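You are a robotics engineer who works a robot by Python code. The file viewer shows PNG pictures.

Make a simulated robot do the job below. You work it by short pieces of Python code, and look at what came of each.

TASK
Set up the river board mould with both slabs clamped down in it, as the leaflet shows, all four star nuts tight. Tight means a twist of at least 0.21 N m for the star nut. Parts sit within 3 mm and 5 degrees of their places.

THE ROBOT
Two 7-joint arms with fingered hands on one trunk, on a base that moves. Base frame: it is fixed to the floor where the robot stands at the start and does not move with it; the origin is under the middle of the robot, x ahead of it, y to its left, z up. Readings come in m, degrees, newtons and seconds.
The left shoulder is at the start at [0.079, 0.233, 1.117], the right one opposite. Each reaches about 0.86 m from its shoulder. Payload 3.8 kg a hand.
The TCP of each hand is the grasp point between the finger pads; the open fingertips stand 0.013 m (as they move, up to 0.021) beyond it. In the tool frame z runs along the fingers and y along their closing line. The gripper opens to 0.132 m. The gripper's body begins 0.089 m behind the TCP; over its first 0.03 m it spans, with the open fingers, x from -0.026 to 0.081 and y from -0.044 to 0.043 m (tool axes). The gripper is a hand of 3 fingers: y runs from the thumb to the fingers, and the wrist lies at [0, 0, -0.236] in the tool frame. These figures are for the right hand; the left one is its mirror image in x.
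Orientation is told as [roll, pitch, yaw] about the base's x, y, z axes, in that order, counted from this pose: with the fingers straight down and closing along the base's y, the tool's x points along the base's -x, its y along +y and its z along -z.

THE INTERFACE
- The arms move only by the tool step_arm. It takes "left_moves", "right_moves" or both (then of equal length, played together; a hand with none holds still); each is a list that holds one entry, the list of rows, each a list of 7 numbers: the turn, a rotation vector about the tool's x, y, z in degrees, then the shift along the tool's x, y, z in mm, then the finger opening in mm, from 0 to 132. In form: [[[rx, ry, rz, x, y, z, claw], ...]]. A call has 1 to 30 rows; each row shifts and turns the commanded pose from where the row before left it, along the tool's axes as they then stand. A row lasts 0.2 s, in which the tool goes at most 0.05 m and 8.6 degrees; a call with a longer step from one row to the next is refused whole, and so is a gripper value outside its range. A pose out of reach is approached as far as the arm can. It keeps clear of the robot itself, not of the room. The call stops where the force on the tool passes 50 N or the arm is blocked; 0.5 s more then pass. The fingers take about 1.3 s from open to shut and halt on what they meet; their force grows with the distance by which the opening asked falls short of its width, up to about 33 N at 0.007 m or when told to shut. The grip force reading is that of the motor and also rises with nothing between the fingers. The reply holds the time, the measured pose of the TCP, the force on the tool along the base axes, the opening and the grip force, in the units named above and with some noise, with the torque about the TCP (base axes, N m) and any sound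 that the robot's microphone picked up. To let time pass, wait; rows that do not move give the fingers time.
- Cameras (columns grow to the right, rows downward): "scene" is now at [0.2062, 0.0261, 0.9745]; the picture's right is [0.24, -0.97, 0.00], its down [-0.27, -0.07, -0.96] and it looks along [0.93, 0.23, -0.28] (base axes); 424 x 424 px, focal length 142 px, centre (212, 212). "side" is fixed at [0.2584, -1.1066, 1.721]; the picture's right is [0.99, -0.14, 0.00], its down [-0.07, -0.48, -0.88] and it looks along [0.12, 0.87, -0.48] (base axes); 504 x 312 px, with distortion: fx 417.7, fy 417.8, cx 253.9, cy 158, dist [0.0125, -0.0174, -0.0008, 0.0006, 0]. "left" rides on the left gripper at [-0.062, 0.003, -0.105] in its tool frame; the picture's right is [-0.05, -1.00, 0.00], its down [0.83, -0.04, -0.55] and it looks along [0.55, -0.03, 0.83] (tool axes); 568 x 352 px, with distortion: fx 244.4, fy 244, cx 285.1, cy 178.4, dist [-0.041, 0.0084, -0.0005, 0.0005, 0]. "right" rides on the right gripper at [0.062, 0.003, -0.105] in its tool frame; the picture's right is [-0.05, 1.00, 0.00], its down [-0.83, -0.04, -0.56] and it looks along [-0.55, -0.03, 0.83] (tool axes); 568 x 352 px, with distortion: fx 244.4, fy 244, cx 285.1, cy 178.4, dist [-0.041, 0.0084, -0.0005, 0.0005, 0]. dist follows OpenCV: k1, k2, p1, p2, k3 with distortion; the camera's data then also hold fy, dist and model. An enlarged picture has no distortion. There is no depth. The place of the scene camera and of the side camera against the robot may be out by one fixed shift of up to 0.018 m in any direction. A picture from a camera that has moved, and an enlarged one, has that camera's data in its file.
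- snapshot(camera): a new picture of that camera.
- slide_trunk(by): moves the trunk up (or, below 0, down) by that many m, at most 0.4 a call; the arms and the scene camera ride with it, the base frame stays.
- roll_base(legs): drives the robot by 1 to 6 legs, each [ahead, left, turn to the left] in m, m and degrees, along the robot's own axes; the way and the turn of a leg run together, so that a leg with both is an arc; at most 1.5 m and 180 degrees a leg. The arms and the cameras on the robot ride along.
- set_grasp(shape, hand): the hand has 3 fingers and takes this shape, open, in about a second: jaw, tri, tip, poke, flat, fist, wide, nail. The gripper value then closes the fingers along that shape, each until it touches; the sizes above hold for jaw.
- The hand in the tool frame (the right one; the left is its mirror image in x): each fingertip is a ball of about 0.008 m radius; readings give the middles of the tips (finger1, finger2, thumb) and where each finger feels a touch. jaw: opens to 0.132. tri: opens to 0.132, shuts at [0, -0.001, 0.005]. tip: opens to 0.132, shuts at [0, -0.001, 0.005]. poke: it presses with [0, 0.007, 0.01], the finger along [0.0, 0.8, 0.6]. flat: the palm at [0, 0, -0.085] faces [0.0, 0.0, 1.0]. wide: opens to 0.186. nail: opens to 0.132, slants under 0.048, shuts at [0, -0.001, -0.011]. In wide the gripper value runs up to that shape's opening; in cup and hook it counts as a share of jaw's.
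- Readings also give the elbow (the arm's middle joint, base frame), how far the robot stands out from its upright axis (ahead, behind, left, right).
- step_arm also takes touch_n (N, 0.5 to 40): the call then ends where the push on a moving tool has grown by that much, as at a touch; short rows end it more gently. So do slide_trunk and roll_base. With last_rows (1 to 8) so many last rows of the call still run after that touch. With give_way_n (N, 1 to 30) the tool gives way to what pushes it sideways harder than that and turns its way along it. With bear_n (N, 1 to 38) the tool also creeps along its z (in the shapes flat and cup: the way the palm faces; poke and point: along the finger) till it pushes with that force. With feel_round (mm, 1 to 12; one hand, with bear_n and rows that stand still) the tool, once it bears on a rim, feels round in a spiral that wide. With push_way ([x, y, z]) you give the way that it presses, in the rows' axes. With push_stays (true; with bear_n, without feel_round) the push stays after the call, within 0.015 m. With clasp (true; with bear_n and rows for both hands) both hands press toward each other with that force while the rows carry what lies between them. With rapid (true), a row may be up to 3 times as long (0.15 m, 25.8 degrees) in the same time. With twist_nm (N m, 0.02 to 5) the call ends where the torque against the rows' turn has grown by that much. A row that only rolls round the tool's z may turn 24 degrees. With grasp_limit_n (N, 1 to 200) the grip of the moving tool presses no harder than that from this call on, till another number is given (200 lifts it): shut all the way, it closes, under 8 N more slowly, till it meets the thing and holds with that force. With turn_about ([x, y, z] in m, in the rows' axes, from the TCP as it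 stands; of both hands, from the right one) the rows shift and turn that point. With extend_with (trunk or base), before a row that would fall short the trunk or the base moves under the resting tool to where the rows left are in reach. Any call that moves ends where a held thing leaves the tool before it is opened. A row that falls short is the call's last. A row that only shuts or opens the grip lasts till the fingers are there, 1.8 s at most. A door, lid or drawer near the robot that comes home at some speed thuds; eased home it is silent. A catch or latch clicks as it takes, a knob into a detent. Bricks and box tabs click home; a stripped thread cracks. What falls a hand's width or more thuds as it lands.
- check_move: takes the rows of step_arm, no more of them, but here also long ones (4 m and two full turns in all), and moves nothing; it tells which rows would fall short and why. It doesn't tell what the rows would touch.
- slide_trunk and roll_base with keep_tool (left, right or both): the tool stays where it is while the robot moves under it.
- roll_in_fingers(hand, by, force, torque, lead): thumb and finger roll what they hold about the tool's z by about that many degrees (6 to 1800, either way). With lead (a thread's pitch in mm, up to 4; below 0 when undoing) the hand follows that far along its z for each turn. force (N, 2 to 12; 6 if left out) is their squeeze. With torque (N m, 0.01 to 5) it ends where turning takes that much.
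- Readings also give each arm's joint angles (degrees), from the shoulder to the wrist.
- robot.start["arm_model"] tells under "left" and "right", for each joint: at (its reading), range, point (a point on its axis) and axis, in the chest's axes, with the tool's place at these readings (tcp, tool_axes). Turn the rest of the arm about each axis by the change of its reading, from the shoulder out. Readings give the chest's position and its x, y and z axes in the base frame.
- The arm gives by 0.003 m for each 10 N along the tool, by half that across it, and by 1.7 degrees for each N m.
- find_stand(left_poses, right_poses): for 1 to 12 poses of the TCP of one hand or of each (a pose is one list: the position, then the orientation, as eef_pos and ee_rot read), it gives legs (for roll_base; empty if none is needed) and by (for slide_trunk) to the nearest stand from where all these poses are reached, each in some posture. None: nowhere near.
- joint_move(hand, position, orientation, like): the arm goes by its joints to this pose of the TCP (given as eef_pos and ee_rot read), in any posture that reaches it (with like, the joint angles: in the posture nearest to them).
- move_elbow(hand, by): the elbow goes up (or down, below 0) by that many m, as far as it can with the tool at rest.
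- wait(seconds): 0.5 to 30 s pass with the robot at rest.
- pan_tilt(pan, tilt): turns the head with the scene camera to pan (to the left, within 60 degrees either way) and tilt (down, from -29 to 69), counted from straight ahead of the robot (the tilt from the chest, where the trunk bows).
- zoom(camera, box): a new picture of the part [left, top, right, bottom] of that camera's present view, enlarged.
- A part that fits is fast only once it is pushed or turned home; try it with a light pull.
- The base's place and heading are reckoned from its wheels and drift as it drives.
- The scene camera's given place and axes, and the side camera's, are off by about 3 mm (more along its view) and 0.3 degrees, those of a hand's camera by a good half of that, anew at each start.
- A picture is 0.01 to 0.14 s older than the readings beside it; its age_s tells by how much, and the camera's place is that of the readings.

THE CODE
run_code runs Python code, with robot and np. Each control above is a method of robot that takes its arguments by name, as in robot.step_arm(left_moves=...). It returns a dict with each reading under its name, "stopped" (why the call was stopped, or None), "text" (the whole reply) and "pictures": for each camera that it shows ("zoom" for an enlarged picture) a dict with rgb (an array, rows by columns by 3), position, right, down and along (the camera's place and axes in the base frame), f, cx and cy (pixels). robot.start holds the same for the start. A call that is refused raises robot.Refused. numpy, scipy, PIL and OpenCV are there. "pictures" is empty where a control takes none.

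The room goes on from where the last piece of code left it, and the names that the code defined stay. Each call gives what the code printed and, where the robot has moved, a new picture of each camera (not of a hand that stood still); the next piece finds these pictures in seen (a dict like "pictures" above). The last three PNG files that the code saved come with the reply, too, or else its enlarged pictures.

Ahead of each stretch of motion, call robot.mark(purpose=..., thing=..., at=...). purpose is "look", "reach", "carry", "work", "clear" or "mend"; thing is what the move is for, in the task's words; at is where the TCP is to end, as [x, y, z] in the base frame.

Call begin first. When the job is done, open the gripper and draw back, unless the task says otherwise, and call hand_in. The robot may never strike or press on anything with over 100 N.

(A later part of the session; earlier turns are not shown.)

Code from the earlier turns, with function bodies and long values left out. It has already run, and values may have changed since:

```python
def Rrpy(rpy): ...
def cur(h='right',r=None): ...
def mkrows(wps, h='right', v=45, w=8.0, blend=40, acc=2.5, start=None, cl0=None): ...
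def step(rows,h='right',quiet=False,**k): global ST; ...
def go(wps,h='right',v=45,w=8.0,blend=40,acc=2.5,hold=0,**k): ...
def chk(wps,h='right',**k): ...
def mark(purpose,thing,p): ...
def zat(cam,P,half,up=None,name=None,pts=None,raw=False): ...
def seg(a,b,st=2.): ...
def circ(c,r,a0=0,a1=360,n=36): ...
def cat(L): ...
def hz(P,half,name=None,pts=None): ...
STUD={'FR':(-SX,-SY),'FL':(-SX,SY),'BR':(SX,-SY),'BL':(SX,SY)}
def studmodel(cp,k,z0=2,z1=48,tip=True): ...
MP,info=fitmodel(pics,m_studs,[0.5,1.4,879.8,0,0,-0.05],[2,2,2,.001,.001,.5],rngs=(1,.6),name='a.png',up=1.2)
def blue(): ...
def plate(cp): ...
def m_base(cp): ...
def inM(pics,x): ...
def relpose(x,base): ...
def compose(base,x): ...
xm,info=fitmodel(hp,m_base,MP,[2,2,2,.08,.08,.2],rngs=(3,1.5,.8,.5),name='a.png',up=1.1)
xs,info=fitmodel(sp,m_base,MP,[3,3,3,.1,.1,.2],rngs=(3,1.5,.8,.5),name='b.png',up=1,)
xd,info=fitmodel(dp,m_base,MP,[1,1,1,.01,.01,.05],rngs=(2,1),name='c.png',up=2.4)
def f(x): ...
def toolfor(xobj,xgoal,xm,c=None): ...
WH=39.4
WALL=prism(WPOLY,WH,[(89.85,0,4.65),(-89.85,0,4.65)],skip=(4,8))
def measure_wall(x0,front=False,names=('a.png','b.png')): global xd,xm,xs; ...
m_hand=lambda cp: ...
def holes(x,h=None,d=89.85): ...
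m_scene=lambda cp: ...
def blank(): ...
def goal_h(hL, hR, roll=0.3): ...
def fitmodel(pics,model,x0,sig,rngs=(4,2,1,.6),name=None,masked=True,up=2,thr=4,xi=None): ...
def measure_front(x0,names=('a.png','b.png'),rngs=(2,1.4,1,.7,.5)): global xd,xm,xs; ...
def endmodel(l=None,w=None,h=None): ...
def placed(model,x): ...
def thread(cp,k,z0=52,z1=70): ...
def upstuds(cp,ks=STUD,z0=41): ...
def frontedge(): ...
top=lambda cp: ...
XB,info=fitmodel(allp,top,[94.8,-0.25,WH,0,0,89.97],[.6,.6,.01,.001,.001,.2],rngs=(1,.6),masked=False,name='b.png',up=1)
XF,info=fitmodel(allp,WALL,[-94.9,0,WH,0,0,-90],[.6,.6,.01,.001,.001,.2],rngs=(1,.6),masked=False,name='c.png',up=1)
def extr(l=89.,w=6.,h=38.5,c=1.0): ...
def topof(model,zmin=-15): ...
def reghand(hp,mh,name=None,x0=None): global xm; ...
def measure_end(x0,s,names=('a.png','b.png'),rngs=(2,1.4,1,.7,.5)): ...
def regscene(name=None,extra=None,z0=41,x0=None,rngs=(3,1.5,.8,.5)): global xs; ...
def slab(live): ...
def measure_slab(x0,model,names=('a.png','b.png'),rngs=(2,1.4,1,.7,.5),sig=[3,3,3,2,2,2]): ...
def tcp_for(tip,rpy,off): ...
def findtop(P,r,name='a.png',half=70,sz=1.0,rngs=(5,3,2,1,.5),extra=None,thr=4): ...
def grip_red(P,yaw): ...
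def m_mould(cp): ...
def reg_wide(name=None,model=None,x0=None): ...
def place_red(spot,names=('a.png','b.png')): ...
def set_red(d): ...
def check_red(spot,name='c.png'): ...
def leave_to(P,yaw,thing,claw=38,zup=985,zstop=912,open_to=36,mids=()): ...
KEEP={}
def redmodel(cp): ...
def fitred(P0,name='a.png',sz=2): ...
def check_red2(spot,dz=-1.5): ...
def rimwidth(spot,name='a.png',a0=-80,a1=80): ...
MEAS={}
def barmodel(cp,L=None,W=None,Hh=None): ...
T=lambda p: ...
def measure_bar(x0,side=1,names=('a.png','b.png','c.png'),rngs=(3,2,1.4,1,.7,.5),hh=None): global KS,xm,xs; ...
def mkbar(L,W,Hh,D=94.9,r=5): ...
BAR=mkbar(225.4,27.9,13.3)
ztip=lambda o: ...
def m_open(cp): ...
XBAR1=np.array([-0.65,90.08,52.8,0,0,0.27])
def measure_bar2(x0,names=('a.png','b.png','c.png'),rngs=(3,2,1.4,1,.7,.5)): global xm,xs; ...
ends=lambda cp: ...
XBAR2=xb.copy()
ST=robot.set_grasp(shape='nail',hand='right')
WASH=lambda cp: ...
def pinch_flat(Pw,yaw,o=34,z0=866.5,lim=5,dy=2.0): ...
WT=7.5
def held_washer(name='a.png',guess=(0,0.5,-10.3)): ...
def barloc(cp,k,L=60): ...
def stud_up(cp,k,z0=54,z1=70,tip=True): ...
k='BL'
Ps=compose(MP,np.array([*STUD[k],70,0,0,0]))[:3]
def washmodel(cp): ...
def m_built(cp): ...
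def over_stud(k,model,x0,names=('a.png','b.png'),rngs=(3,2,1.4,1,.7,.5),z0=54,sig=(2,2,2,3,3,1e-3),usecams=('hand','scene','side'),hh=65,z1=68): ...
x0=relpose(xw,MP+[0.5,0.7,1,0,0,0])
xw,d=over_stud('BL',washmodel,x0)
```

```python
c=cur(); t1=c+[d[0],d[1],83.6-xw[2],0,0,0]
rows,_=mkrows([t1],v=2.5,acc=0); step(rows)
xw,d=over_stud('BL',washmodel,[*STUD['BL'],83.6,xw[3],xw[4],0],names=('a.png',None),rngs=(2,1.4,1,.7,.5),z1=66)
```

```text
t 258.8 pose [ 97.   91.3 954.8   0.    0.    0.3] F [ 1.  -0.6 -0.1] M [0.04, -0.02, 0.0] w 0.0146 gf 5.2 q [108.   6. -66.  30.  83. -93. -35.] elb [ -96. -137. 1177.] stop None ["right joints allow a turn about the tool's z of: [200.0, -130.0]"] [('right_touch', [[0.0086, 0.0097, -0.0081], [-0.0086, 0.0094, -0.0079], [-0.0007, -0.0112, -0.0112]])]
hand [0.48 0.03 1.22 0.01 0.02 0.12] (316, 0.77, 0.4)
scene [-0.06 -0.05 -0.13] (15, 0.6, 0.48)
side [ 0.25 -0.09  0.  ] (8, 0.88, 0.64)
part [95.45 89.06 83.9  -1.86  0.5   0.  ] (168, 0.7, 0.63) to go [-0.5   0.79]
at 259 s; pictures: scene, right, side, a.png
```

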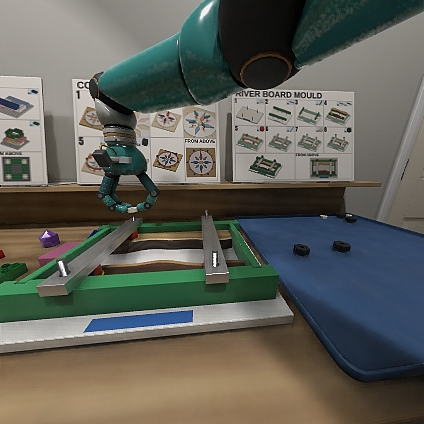

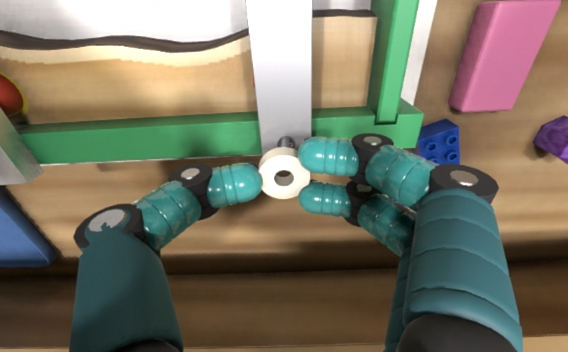

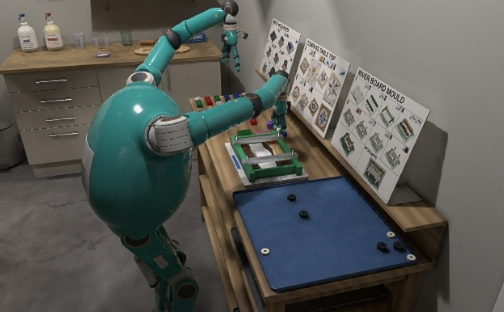

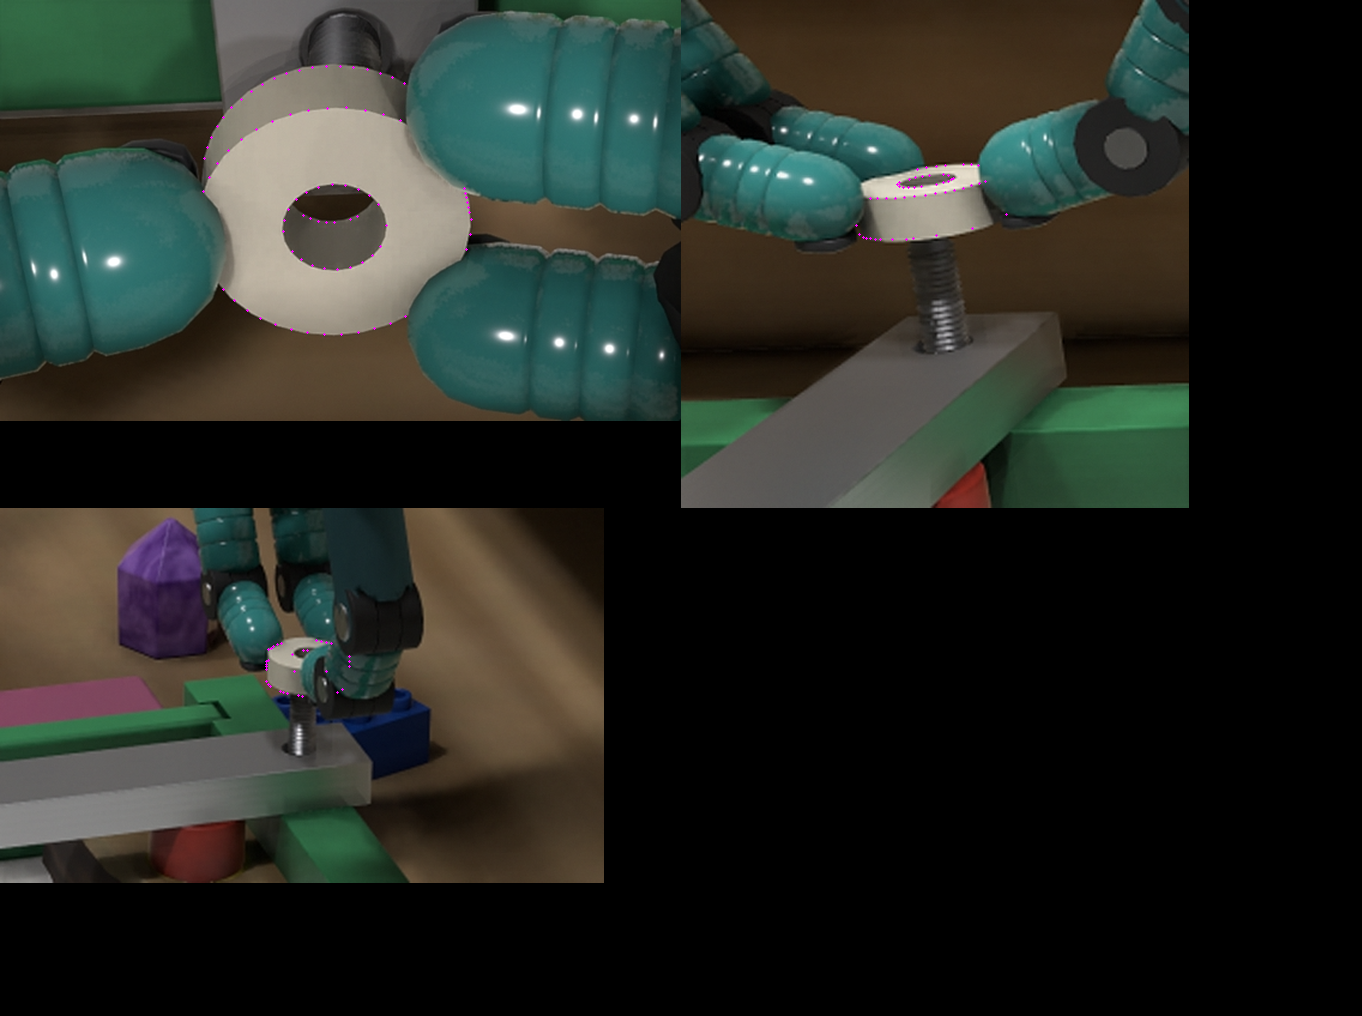

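```python
def slide_on(d,ztop,zend=61.0,g=0.7,touch=2.0):
    c=cur(); t1=c+[g*d[0],g*d[1],-0.8,0,0,0]; t2=t1.copy(); t2[2]=c[2]+77-ztop; t3=t1.copy(); t3[2]=c[2]+zend-ztop
    r0,_=mkrows([t1],v=2,acc=0); r1,_=mkrows([t2],v=2.2,acc=0,start=t1); r2,_=mkrows([t3],v=4.5,acc=0,start=t2)
    step(r0+r1+r2,touch_n=touch); return ztop+cur()[2]-c[2]
zt=slide_on(d,xw[2]); print(zt)
Ps=compose(MP,np.array([*STUD['BL'],65,0,0,0]))[:3]; zat('scene',Ps,20,name='b.png'); hz(Ps,80,'a.png');
```

```text
t 260.9 pose [ 96.8  93.3 932.9   0.   -0.1   0.3] F [ 0.3 -0.2  1.5] M [0.0, 0.01, 0.0] w 0.0146 gf 5.3 q [106.   5. -66.  30.  82. -91. -35.] elb [-100. -135. 1164.] stop None ["right joints allow a turn about the tool's z of: [200.0, -130.0]"] [('right_touch', [[0.0077, 0.0099, -0.0064], [-0.0078, 0.0093, -0.0065], [-0.0001, -0.0103, -0.0106]])]
62.00378918946842
at 261 s; pictures: scene, right, side, b.png, a.png
```

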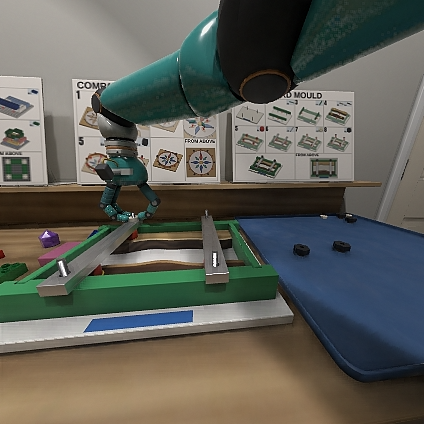

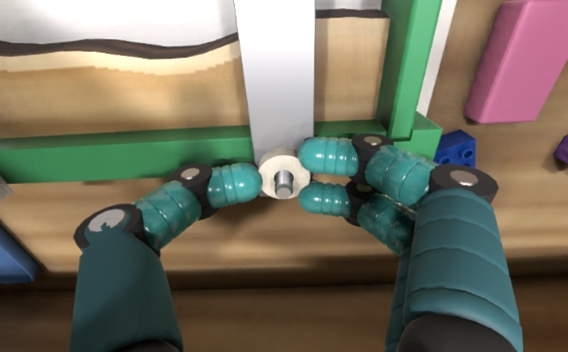

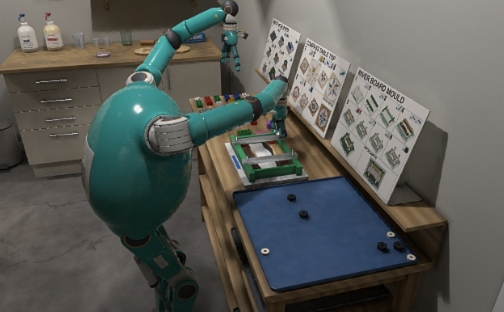

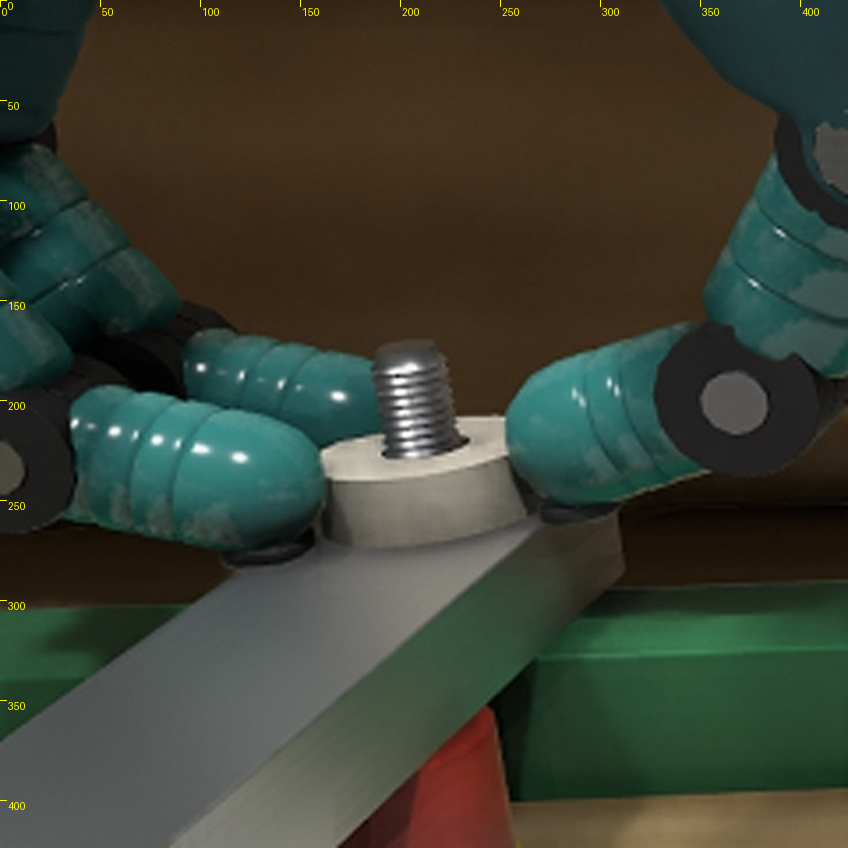

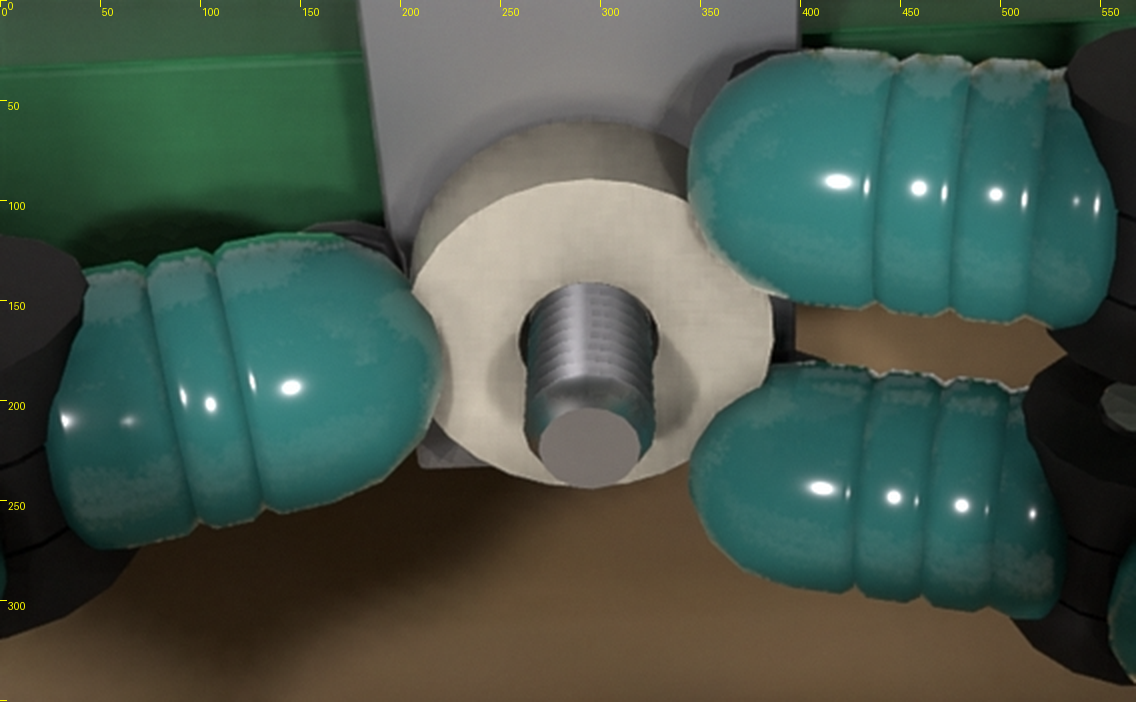

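```python
P=MEAS['w2']; c=cur()
wps=[[c[0],c[1],988,0,0,0],[P[0]+25,P[1]+50,985,0,0,0],[P[0],P[1]+2,935],[None,None,882]]
r=chk(wps[:3]+[[None,None,860]])
mark("clear","washer",[c[0],c[1],988]); step([[0,0,0,0,0,0,34]],quiet=True)
mark("reach","washer",[P[0],P[1],861])
go(wps,blend=[22,50,25],v=44,w=7.5)
q=hz(P,75); xw,info=fitmodel([q],washmodel,list(P)+[0,0,0],[4,4,1,1e-3,1e-3,1e-3],rngs=(5,3,2,1,.5),name='a.png',up=1.5); print(xw.round(2),info)
```

```text
21 every row is in reach
right fingertips at the last pose, as now bent (base frame): [[0.407, -0.126, 0.871], [0.431, -0.124, 0.871], [0.423, -0.157, 0.872]]
t 266.9 pose [-157.  -546.7  884.6    0.     0.     0.2] F [-1.2 -0.5  0. ] M [0.0, 0.0, -0.01] w 0.036 gf 0.0 q [ 58. 130. -84. 127. 102. -47. -72.] elb [-377. -591. 1314.] stop None ["right joints allow a turn about the tool's z of: [280.0, -100.0]"] []
[-156.6  -545.13  871.91   -0.      0.      0.  ] (113, 0.88, 0.28)
at 267 s; pictures: scene, right, side, a.png
```

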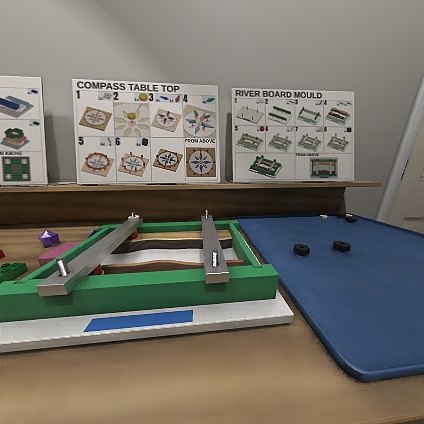

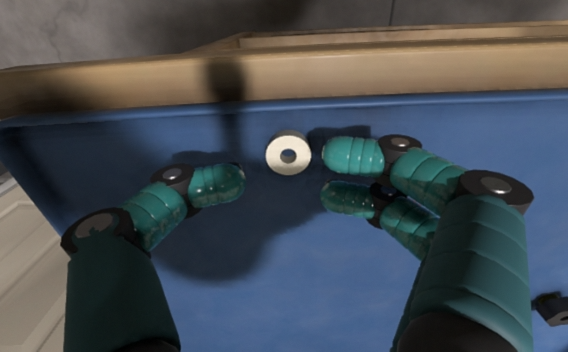

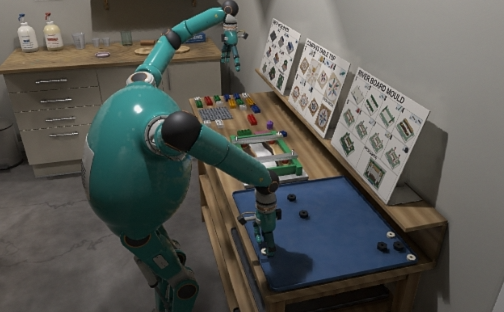

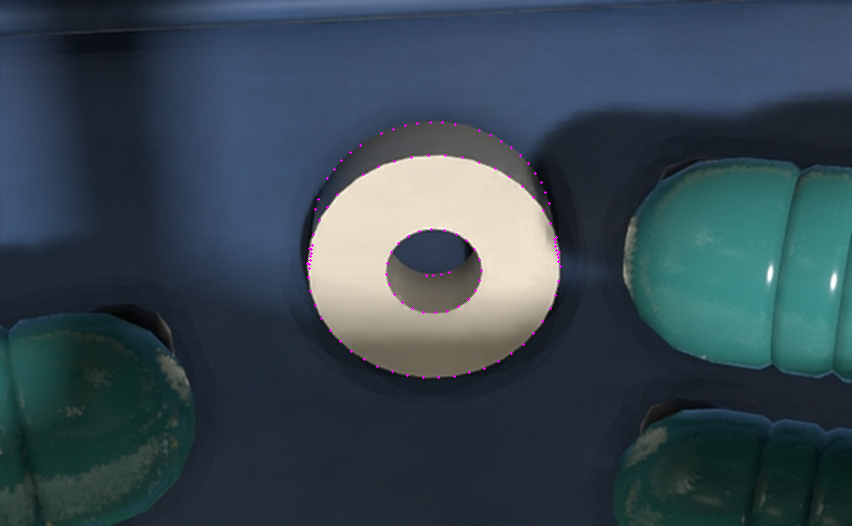

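```python
def pinch_flat(xw,yaw,o=34,lim=5):
    Rm=Rrpy([0,0,yaw]); t=xw[:3]-Rm@[0.8,-0.8,-10.3]+[0,0,1.5]
    rows,_=mkrows([[*t,0,0,yaw,o]],v=8,acc=1); step(rows,quiet=True)
    step([[0,0,0,0,0,0,o]]*4,bear_n=3)
    if not any(a is not None for a in ST.get('right_touch',[None])): step([[0,0,0,0,0,0,o]]*3,bear_n=3)
    step([[0,0,0,0,0,0,0]]*3,bear_n=3,grasp_limit_n=lim); print(ST['right_fingertips'])
def lift_flat():
    step([[0,0,0,0,0,-5,0]]+[[0,0,0,0,0,-8,0]]*2)
pinch_flat(xw,0)
k='FL'; Ps=compose(MP,np.array([*STUD[k],70,0,0,0]))[:3]
mark("carry","washer",[Ps[0]+1,Ps[1]+.6,933]); lift_flat()
xw,info=held_washer(guess=(1,-.6,-10.8))
assert info[1]>0.7 and abs(xw[3])<5 and abs(xw[4])<5
go([[-150,-530,985,0,0,0],[Ps[0],Ps[1]-25,992,0,0,0],[Ps[0]+1,Ps[1]-.5,975],[None,None,959]],v=44,w=7.5,blend=[45,30,8])
xw,_=held_washer(None,guess=(1,-.6,-10.8)); x0=relpose(xw,MP+[0,1,1.3,0,0,0]); x0[3:]=0
xw,d=over_stud(k,washmodel,x0)
```

```text
t 269.5 pose [-154.1 -543.3  859.8   -0.    -0.1   -0.3] F [-0.1  0.1  3.4] M [0.0, 0.04, 0.0] w 0.0325 gf 0.0 q [ 57. 126. -85. 126.  98. -44. -68.] elb [-361. -593. 1306.] stop None ["right joints allow a turn about the tool's z of: [240.0, -100.0]"] [('right_touch', [[0.0123, 0.02, -0.003], [-0.0107, 0.0186, -0.0029], [-0.0001, -0.0257, -0.0029]])]
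t 270.6 pose [-154.2 -543.1  859.6   -0.1   -0.1   -0.3] F [-0.4 -0.1  3.8] M [-0.06, 0.0, -0.01] w 0.0172 gf 3.9 q [ 57. 126. -85. 126.  98. -44. -68.] elb [-361. -593. 1306.] stop None ["right joints allow a turn about the tool's z of: [240.0, -100.0]"] [('right_touch', [[0.0102, 0.0096, -0.0071], [-0.0079, 0.009, -0.0077], [0.0004, -0.0152, -0.0086]])]
[[0.0114, 0.0149, -0.0104], [-0.0123, 0.0135, -0.0103], [0.0, -0.0185, -0.012]]
t 271.6 pose [-156.2 -542.3  881.7   -0.1   -0.2   -0.3] F [-0.6  0.7 -0.3] M [0.0, 0.0, 0.0] w 0.0152 gf 4.8 q [ 58. 129. -83. 127. 101. -47. -70.] elb [-372. -589. 1317.] stop None ["right joints allow a turn about the tool's z of: [280.0, -100.0]"] [('right_touch', [[0.0079, 0.0096, -0.0076], [-0.0072, 0.0096, -0.006], [-0.0004, -0.0108, -0.0105]])]
washer [-158.18 -542.64  892.41   -0.72    0.65    0.  ] (88, 0.91, 0.41) in tool [  1.94  -0.39 -10.71]
t 276.1 pose [-92.6  89.5 957.6  -0.1   0.2   0.5] F [ 0.1 -0.8  0.9] M [0.0, 0.02, -0.03] w 0.0151 gf 5.2 q [103.  19. -69.  89.  89. -95.  11.] elb [ -65. -207. 1171.] stop None ["right joints allow a turn about the tool's z of: [160.0, -180.0]"] [('right_touch', [[0.008, 0.0095, -0.0066], [-0.0076, 0.0093, -0.0078], [0.0009, -0.0119, -0.0106]])]
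washer [-94.04  88.77 968.05  -0.8    1.7    0.  ] (84, 0.94, 0.4) in tool [  1.47  -0.78 -10.44]
hand [-0.63  1.21  0.96 -0.07 -0.01  0.01] (874, 0.94, 0.27)
scene [-0.26 -0.16 -0.29] (21, 0.38, 2.11)
side [ 0.17 -0.04  0.  ] (12, 1.0, 0.41)
part [-93.93  85.96  87.4   -0.73   1.5    0.  ] (153, 0.8, 0.5) to go [-1.02  3.89]
at 276 s; pictures: scene, right, side, b.png, a.png
```

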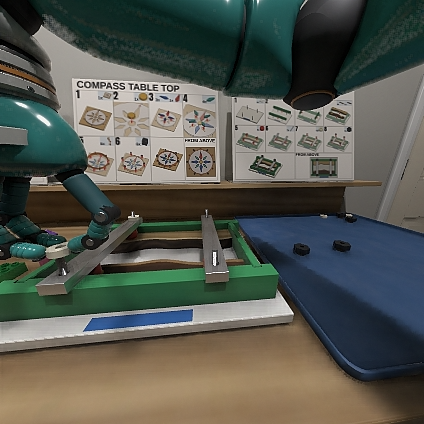

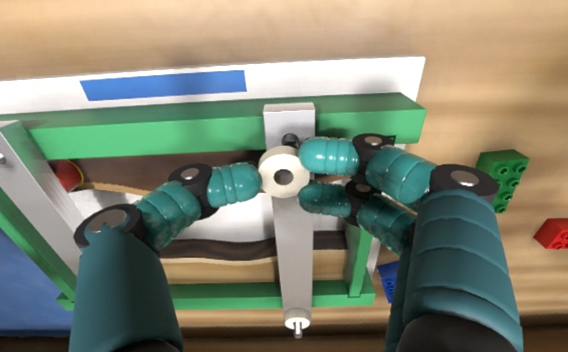

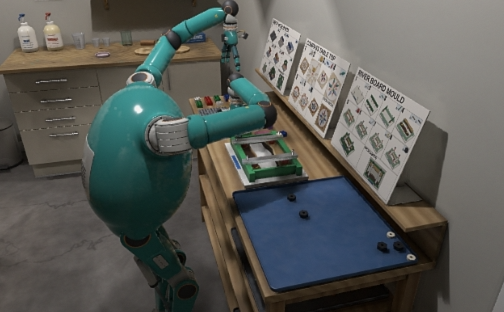

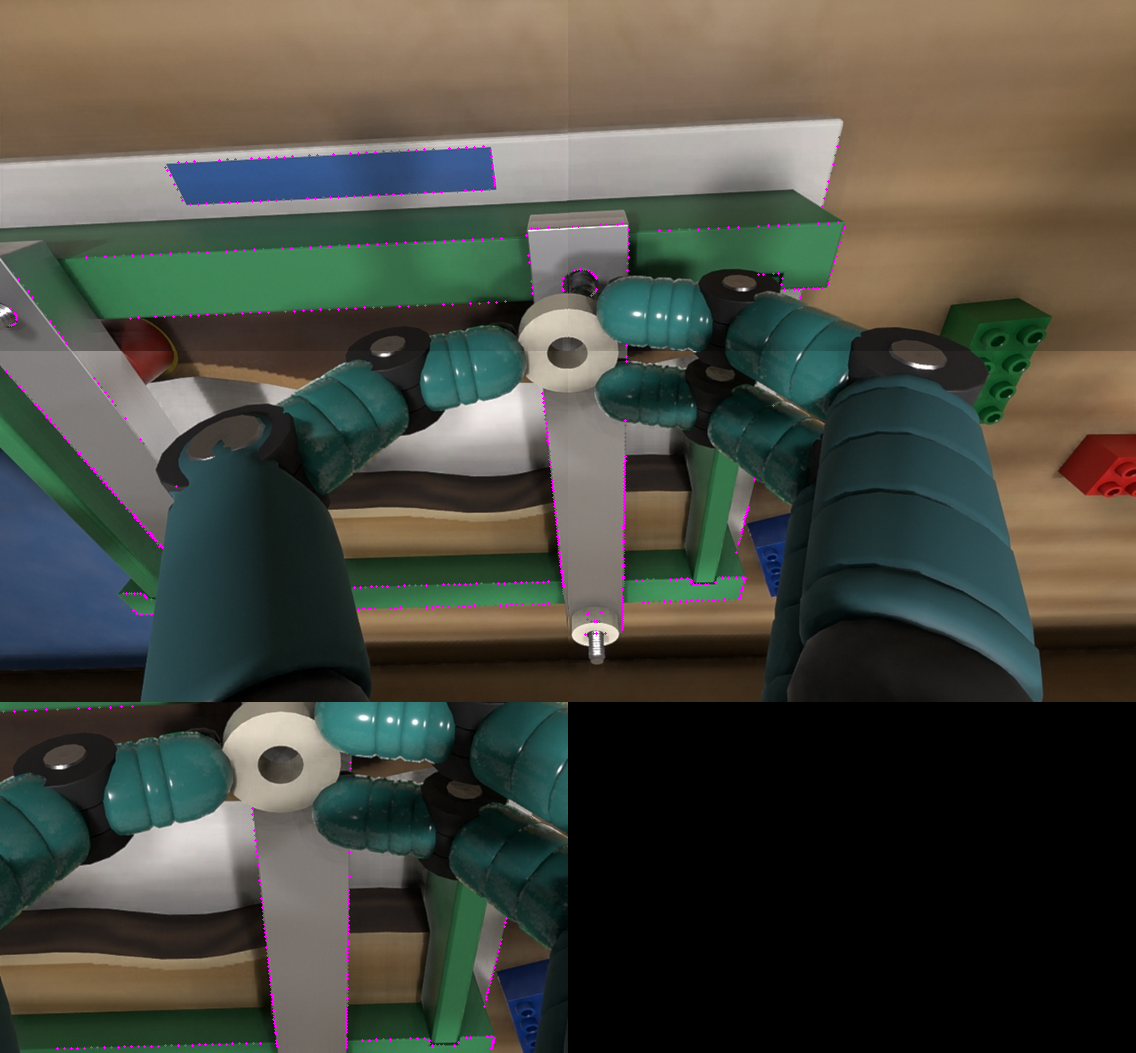

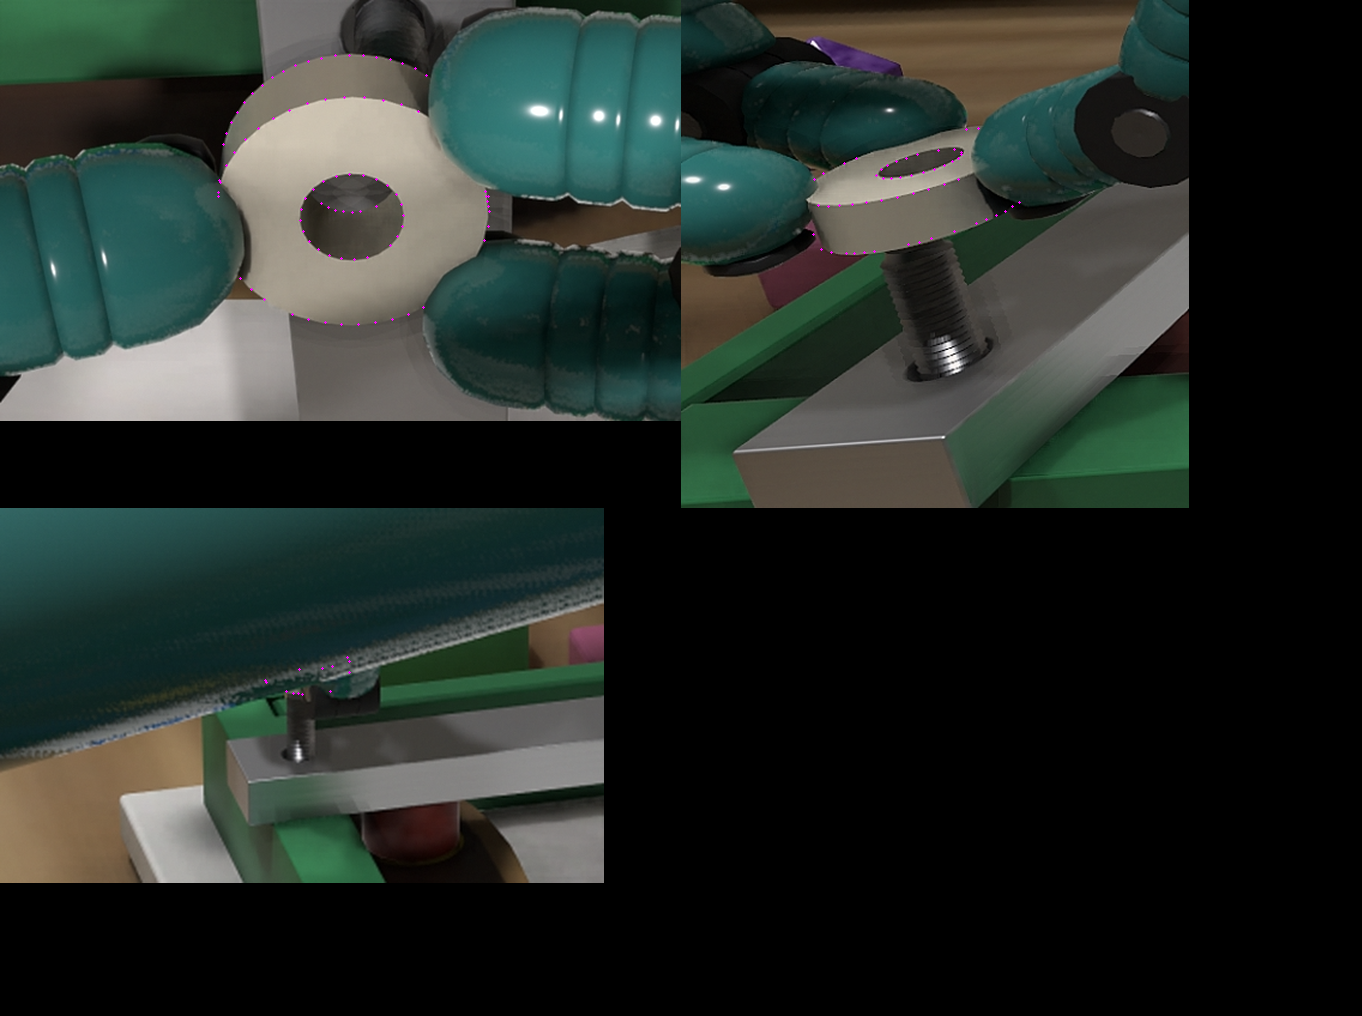

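```python
def nudge(d,dz,g=0.85):
    c=cur(); t1=c+[g*d[0],g*d[1],dz,0,0,0]; rows,_=mkrows([t1],v=2.5,acc=0); step(rows)
def over_stud(k,model,x0,names=('a.png','b.png'),rngs=(3,2,1.4,1,.7,.5),z0=54,sig=(2,2,2,3,3,1e-3),usecams=('hand','scene','side'),hh=65,z1=68):
    Ps=compose(MP,np.array([*STUD[k],70,0,0,0]))[:3]; Pw=compose(MP,np.array(x0,float))[:3]; allp=[]
    if 'hand' in usecams:
        reg_wide(names[1],m_built); allp+=inM([hz(Pw,hh)],xm)
    for cam,xc,half in (('scene',xs,34 if k[0]=='F' else 19),('side',xd,20)):
        if cam not in usecams: continue
        q=zat(cam,(Ps+Pw)/2-[0,0,6],half); allp+=inM([q],xc)
    x,info=fitmodel(allp,model,x0,list(sig),rngs=rngs,name=names[0],up=1.2); d=np.r_[np.array(STUD[k])-x[:2]]
    print('part',x.round(2),info,'to go',d.round(2)); return x,d
nudge(d,83.6-xw[2],.9)
xw,d=over_stud(k,washmodel,[*STUD[k],83.6,xw[3],xw[4],0],names=('a.png',None),rngs=(2,1.4,1,.7,.5),usecams=('hand','scene'))
```

```text
t 277.2 pose [-93.5  93.3 952.6  -0.1   0.2   0.5] F [ 0.4 -0.2  0.1] M [0.0, -0.01, 0.01] w 0.0151 gf 4.9 q [103.  19. -69.  89.  89. -94.  10.] elb [ -69. -206. 1168.] stop None ["right joints allow a turn about the tool's z of: [160.0, -180.0]"] [('right_touch', [[0.0084, 0.0086, -0.0072], [-0.0084, 0.0095, -0.0086], [-0.0002, -0.0114, -0.0114]])]
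hand [-0.79  0.77  1.27 -0.08 -0.05  0.02] (811, 0.88, 0.31)
part [-94.61  90.17  82.17  -0.71   1.32   0.  ] (149, 0.77, 0.48) to go [-0.34 -0.32]
at 277 s; pictures: scene, right, side, a.png
```

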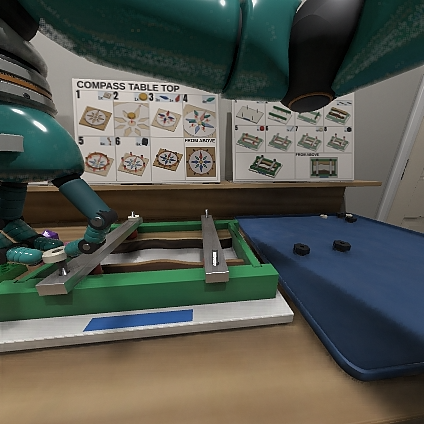

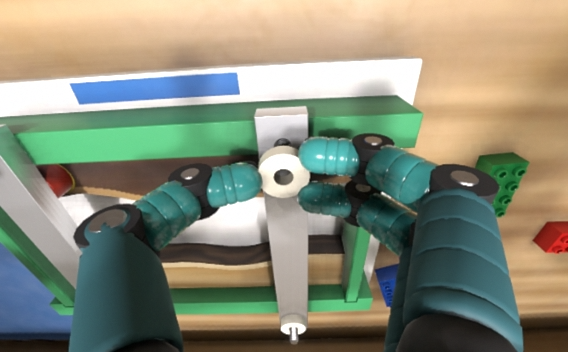

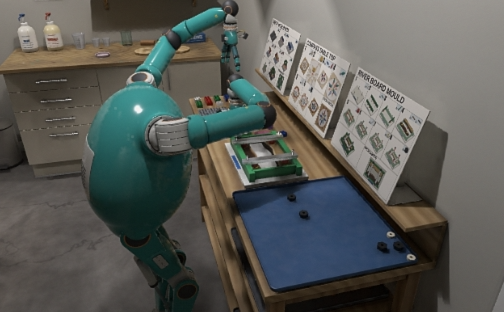

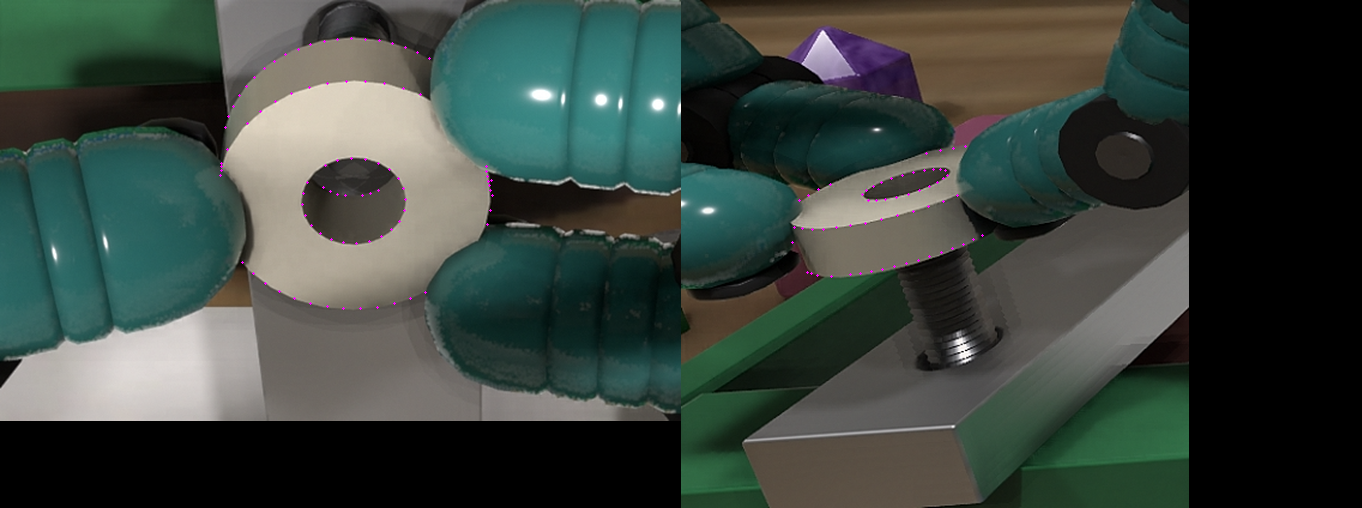

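```python
zt=slide_on(d,xw[2],g=0.5,zend=61.5); print(zt)
Ps=compose(MP,np.array([*STUD[k],65,0,0,0]))[:3]; zat('scene',Ps,36,name='b.png'); zat('side',[230,-640,880],40,name='c.png');
```

```text
t 279.4 pose [-94.2  93.  933.9  -0.1   0.2   0.5] F [-0.3  0.1  0.3] M [-0.01, 0.02, 0.0] w 0.0151 gf 5.1 q [101.  18. -70.  89.  87. -93.  11.] elb [ -67. -205. 1160.] stop stopped in row 7 (right hand): the force on the tool changed by as much as was asked; the commanded pose now lies on the row's line, as far along as the tool got ["right joints allow a turn about the tool's z of: [160.0, -180.0]", "stopped in row 7 (right hand): the force on the tool changed by as much as was asked; the commanded pose now lies on the row's line, as far along as the tool got"] [('right_touch', [[0.0076, 0.0085, -0.0068], [-0.0075, 0.0095, -0.0066], [-0.0003, -0.0117, -0.0105]])]
63.46969727430837
at 279 s; pictures: scene, right, side, b.png, c.png
```

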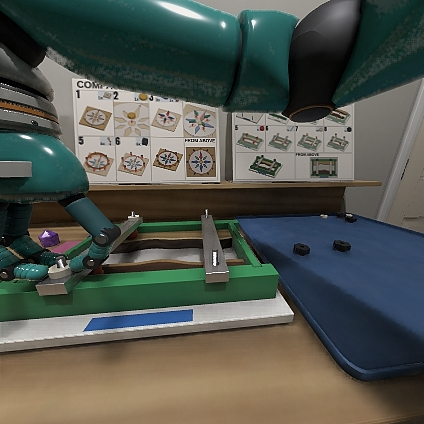

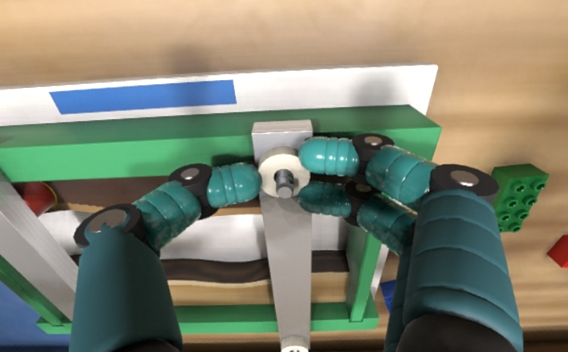

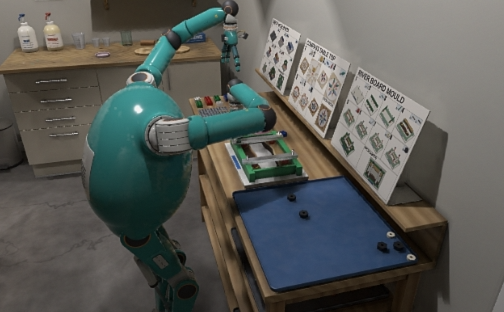

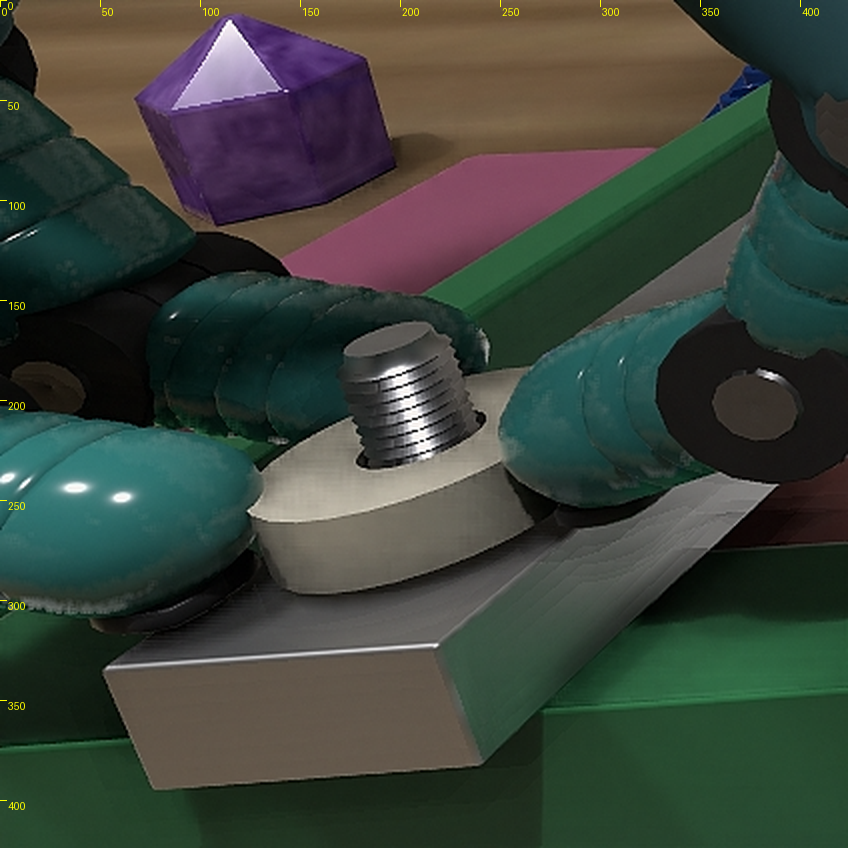

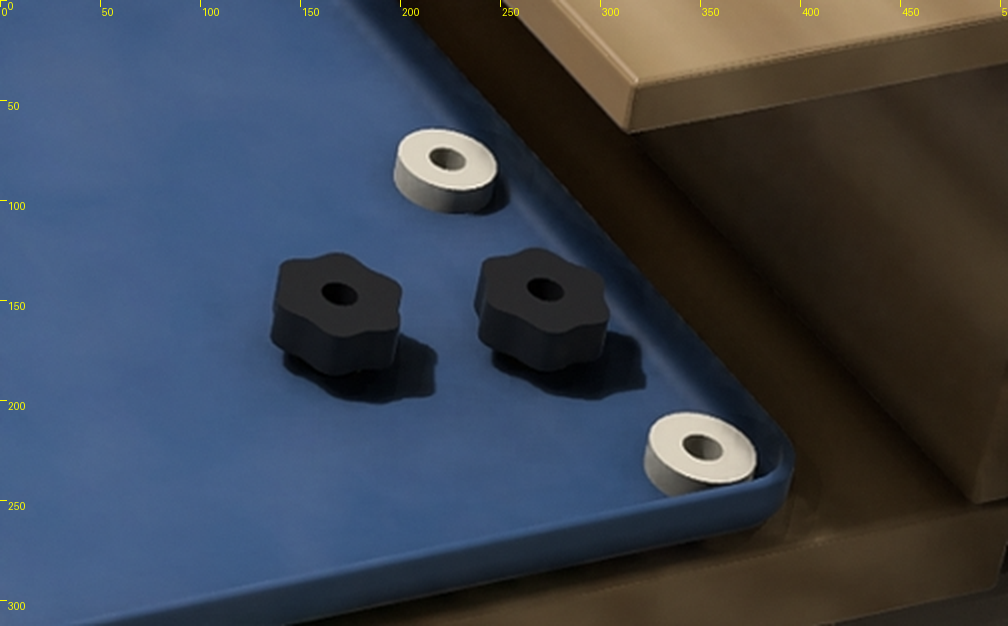

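```python
NR,NA,NK,NH=14.9,1.1,12.0,18.0
def nutmodel(cp,r0=None,a=None,hk=None,hole=4.3):
    r0=r0 or NR; a=a or NA; hk=hk or NK
    ph=np.radians(np.arange(0,360,4.)); r=r0+a*np.cos(6*ph); dr=-6*a*np.sin(6*ph)
    P=np.c_[r*np.cos(ph),r*np.sin(ph),0*ph]; T=np.c_[dr*np.cos(ph)-r*np.sin(ph),dr*np.sin(ph)+r*np.cos(ph),0*ph]; T/=np.linalg.norm(T,axis=1)[:,None]
    nrm=np.c_[T[:,1],-T[:,0]]; dv=cp[:2]-P[:,:2]; dv/=np.linalg.norm(dv,axis=1)[:,None]; f=(nrm*dv).sum(1); rad=(P[:,:2]*dv).sum(1)/r
    L=[]; el=np.degrees(np.arctan2(cp[2],np.hypot(cp[0],cp[1])))
    L.append((P,T) if el>4 else (P[rad>0.1],T[rad>0.1]))
    m=(f>0.1)&(rad>0.25); L.append((P[m]-[0,0,hk],T[m]))
    if el>8: L.append(circ([0,0,0],hole,n=24))
    if el<60:
        n=np.array([-cp[1],cp[0]])/np.hypot(cp[0],cp[1])
        for s in(-1,1):
            i=np.argmax(s*((P[:,:2]@n)/np.linalg.norm(cp[:2]-P[:,:2],axis=1))); L.append(seg(P[i]-[0,0,1],P[i]-[0,0,hk-1],.8))
    return cat(L)
def fitnut(pics,P0,name=None,sig=(3,3,1),rngs=(3,2,1,.5),ph=None,model=None,tilt=1e-3,masked=False):
    best=None
    for a0 in ([ph] if ph is not None else (0,15,30,45)):
        x,info=fitmodel(pics,model or nutmodel,[*P0[:3],0,0,a0],[*sig,tilt,tilt,15],rngs=rngs,masked=masked,thr=2)
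        sc=info[0]*info[1]
        if best is None or sc>best[0]: best=(sc,x,info)
    x,info=fitmodel(pics,model or nutmodel,[*P0[:3],0,0,best[1][5]],[*sig,tilt,tilt,15],rngs=rngs[-2:],masked=masked,thr=2,name=name,up=1.5,xi=best[1])
    return x,info
for r0,a,hk in [(14.9,1.1,12),(14.7,1.3,12),(15,1,12),(14.8,1.2,12),(14.8,1.2,11),(14.8,1.2,13)]:
    x,info=fitnut([KEEP['nutB']],[21.8,-406.7,881.5],model=lambda cp: nutmodel(cp,r0,a,hk)); print(r0,a,hk,x.round(2),info)
x,info=fitnut([KEEP['nutB'],KEEP['nutA2']][:1],[21.8,-406.7,881.5],name='a.png')
zat('scene',[16.6,-300.9,872],12,name='b.png');
```

```text
14.9 1.1 12 [  21.93 -404.68  880.52   -0.      0.     27.4 ] (147, 0.91, 0.43)
14.7 1.3 12 [  21.44 -405.1   881.62   -0.     -0.     27.62] (142, 0.74, 0.56)
15 1 12 [  22.04 -404.59  880.3    -0.      0.     27.42] (144, 0.66, 0.7)
14.8 1.2 12 [  21.61 -404.95  881.2    -0.      0.     27.4 ] (144, 0.96, 0.21)
14.8 1.2 11 [  21.57 -404.98  881.27   -0.      0.     27.43] (139, 0.8, 0.25)
14.8 1.2 13 [  21.66 -404.9   881.11   -0.     -0.     27.43] (149, 0.77, 0.29)
at 279 s; pictures: a.png, b.png
```

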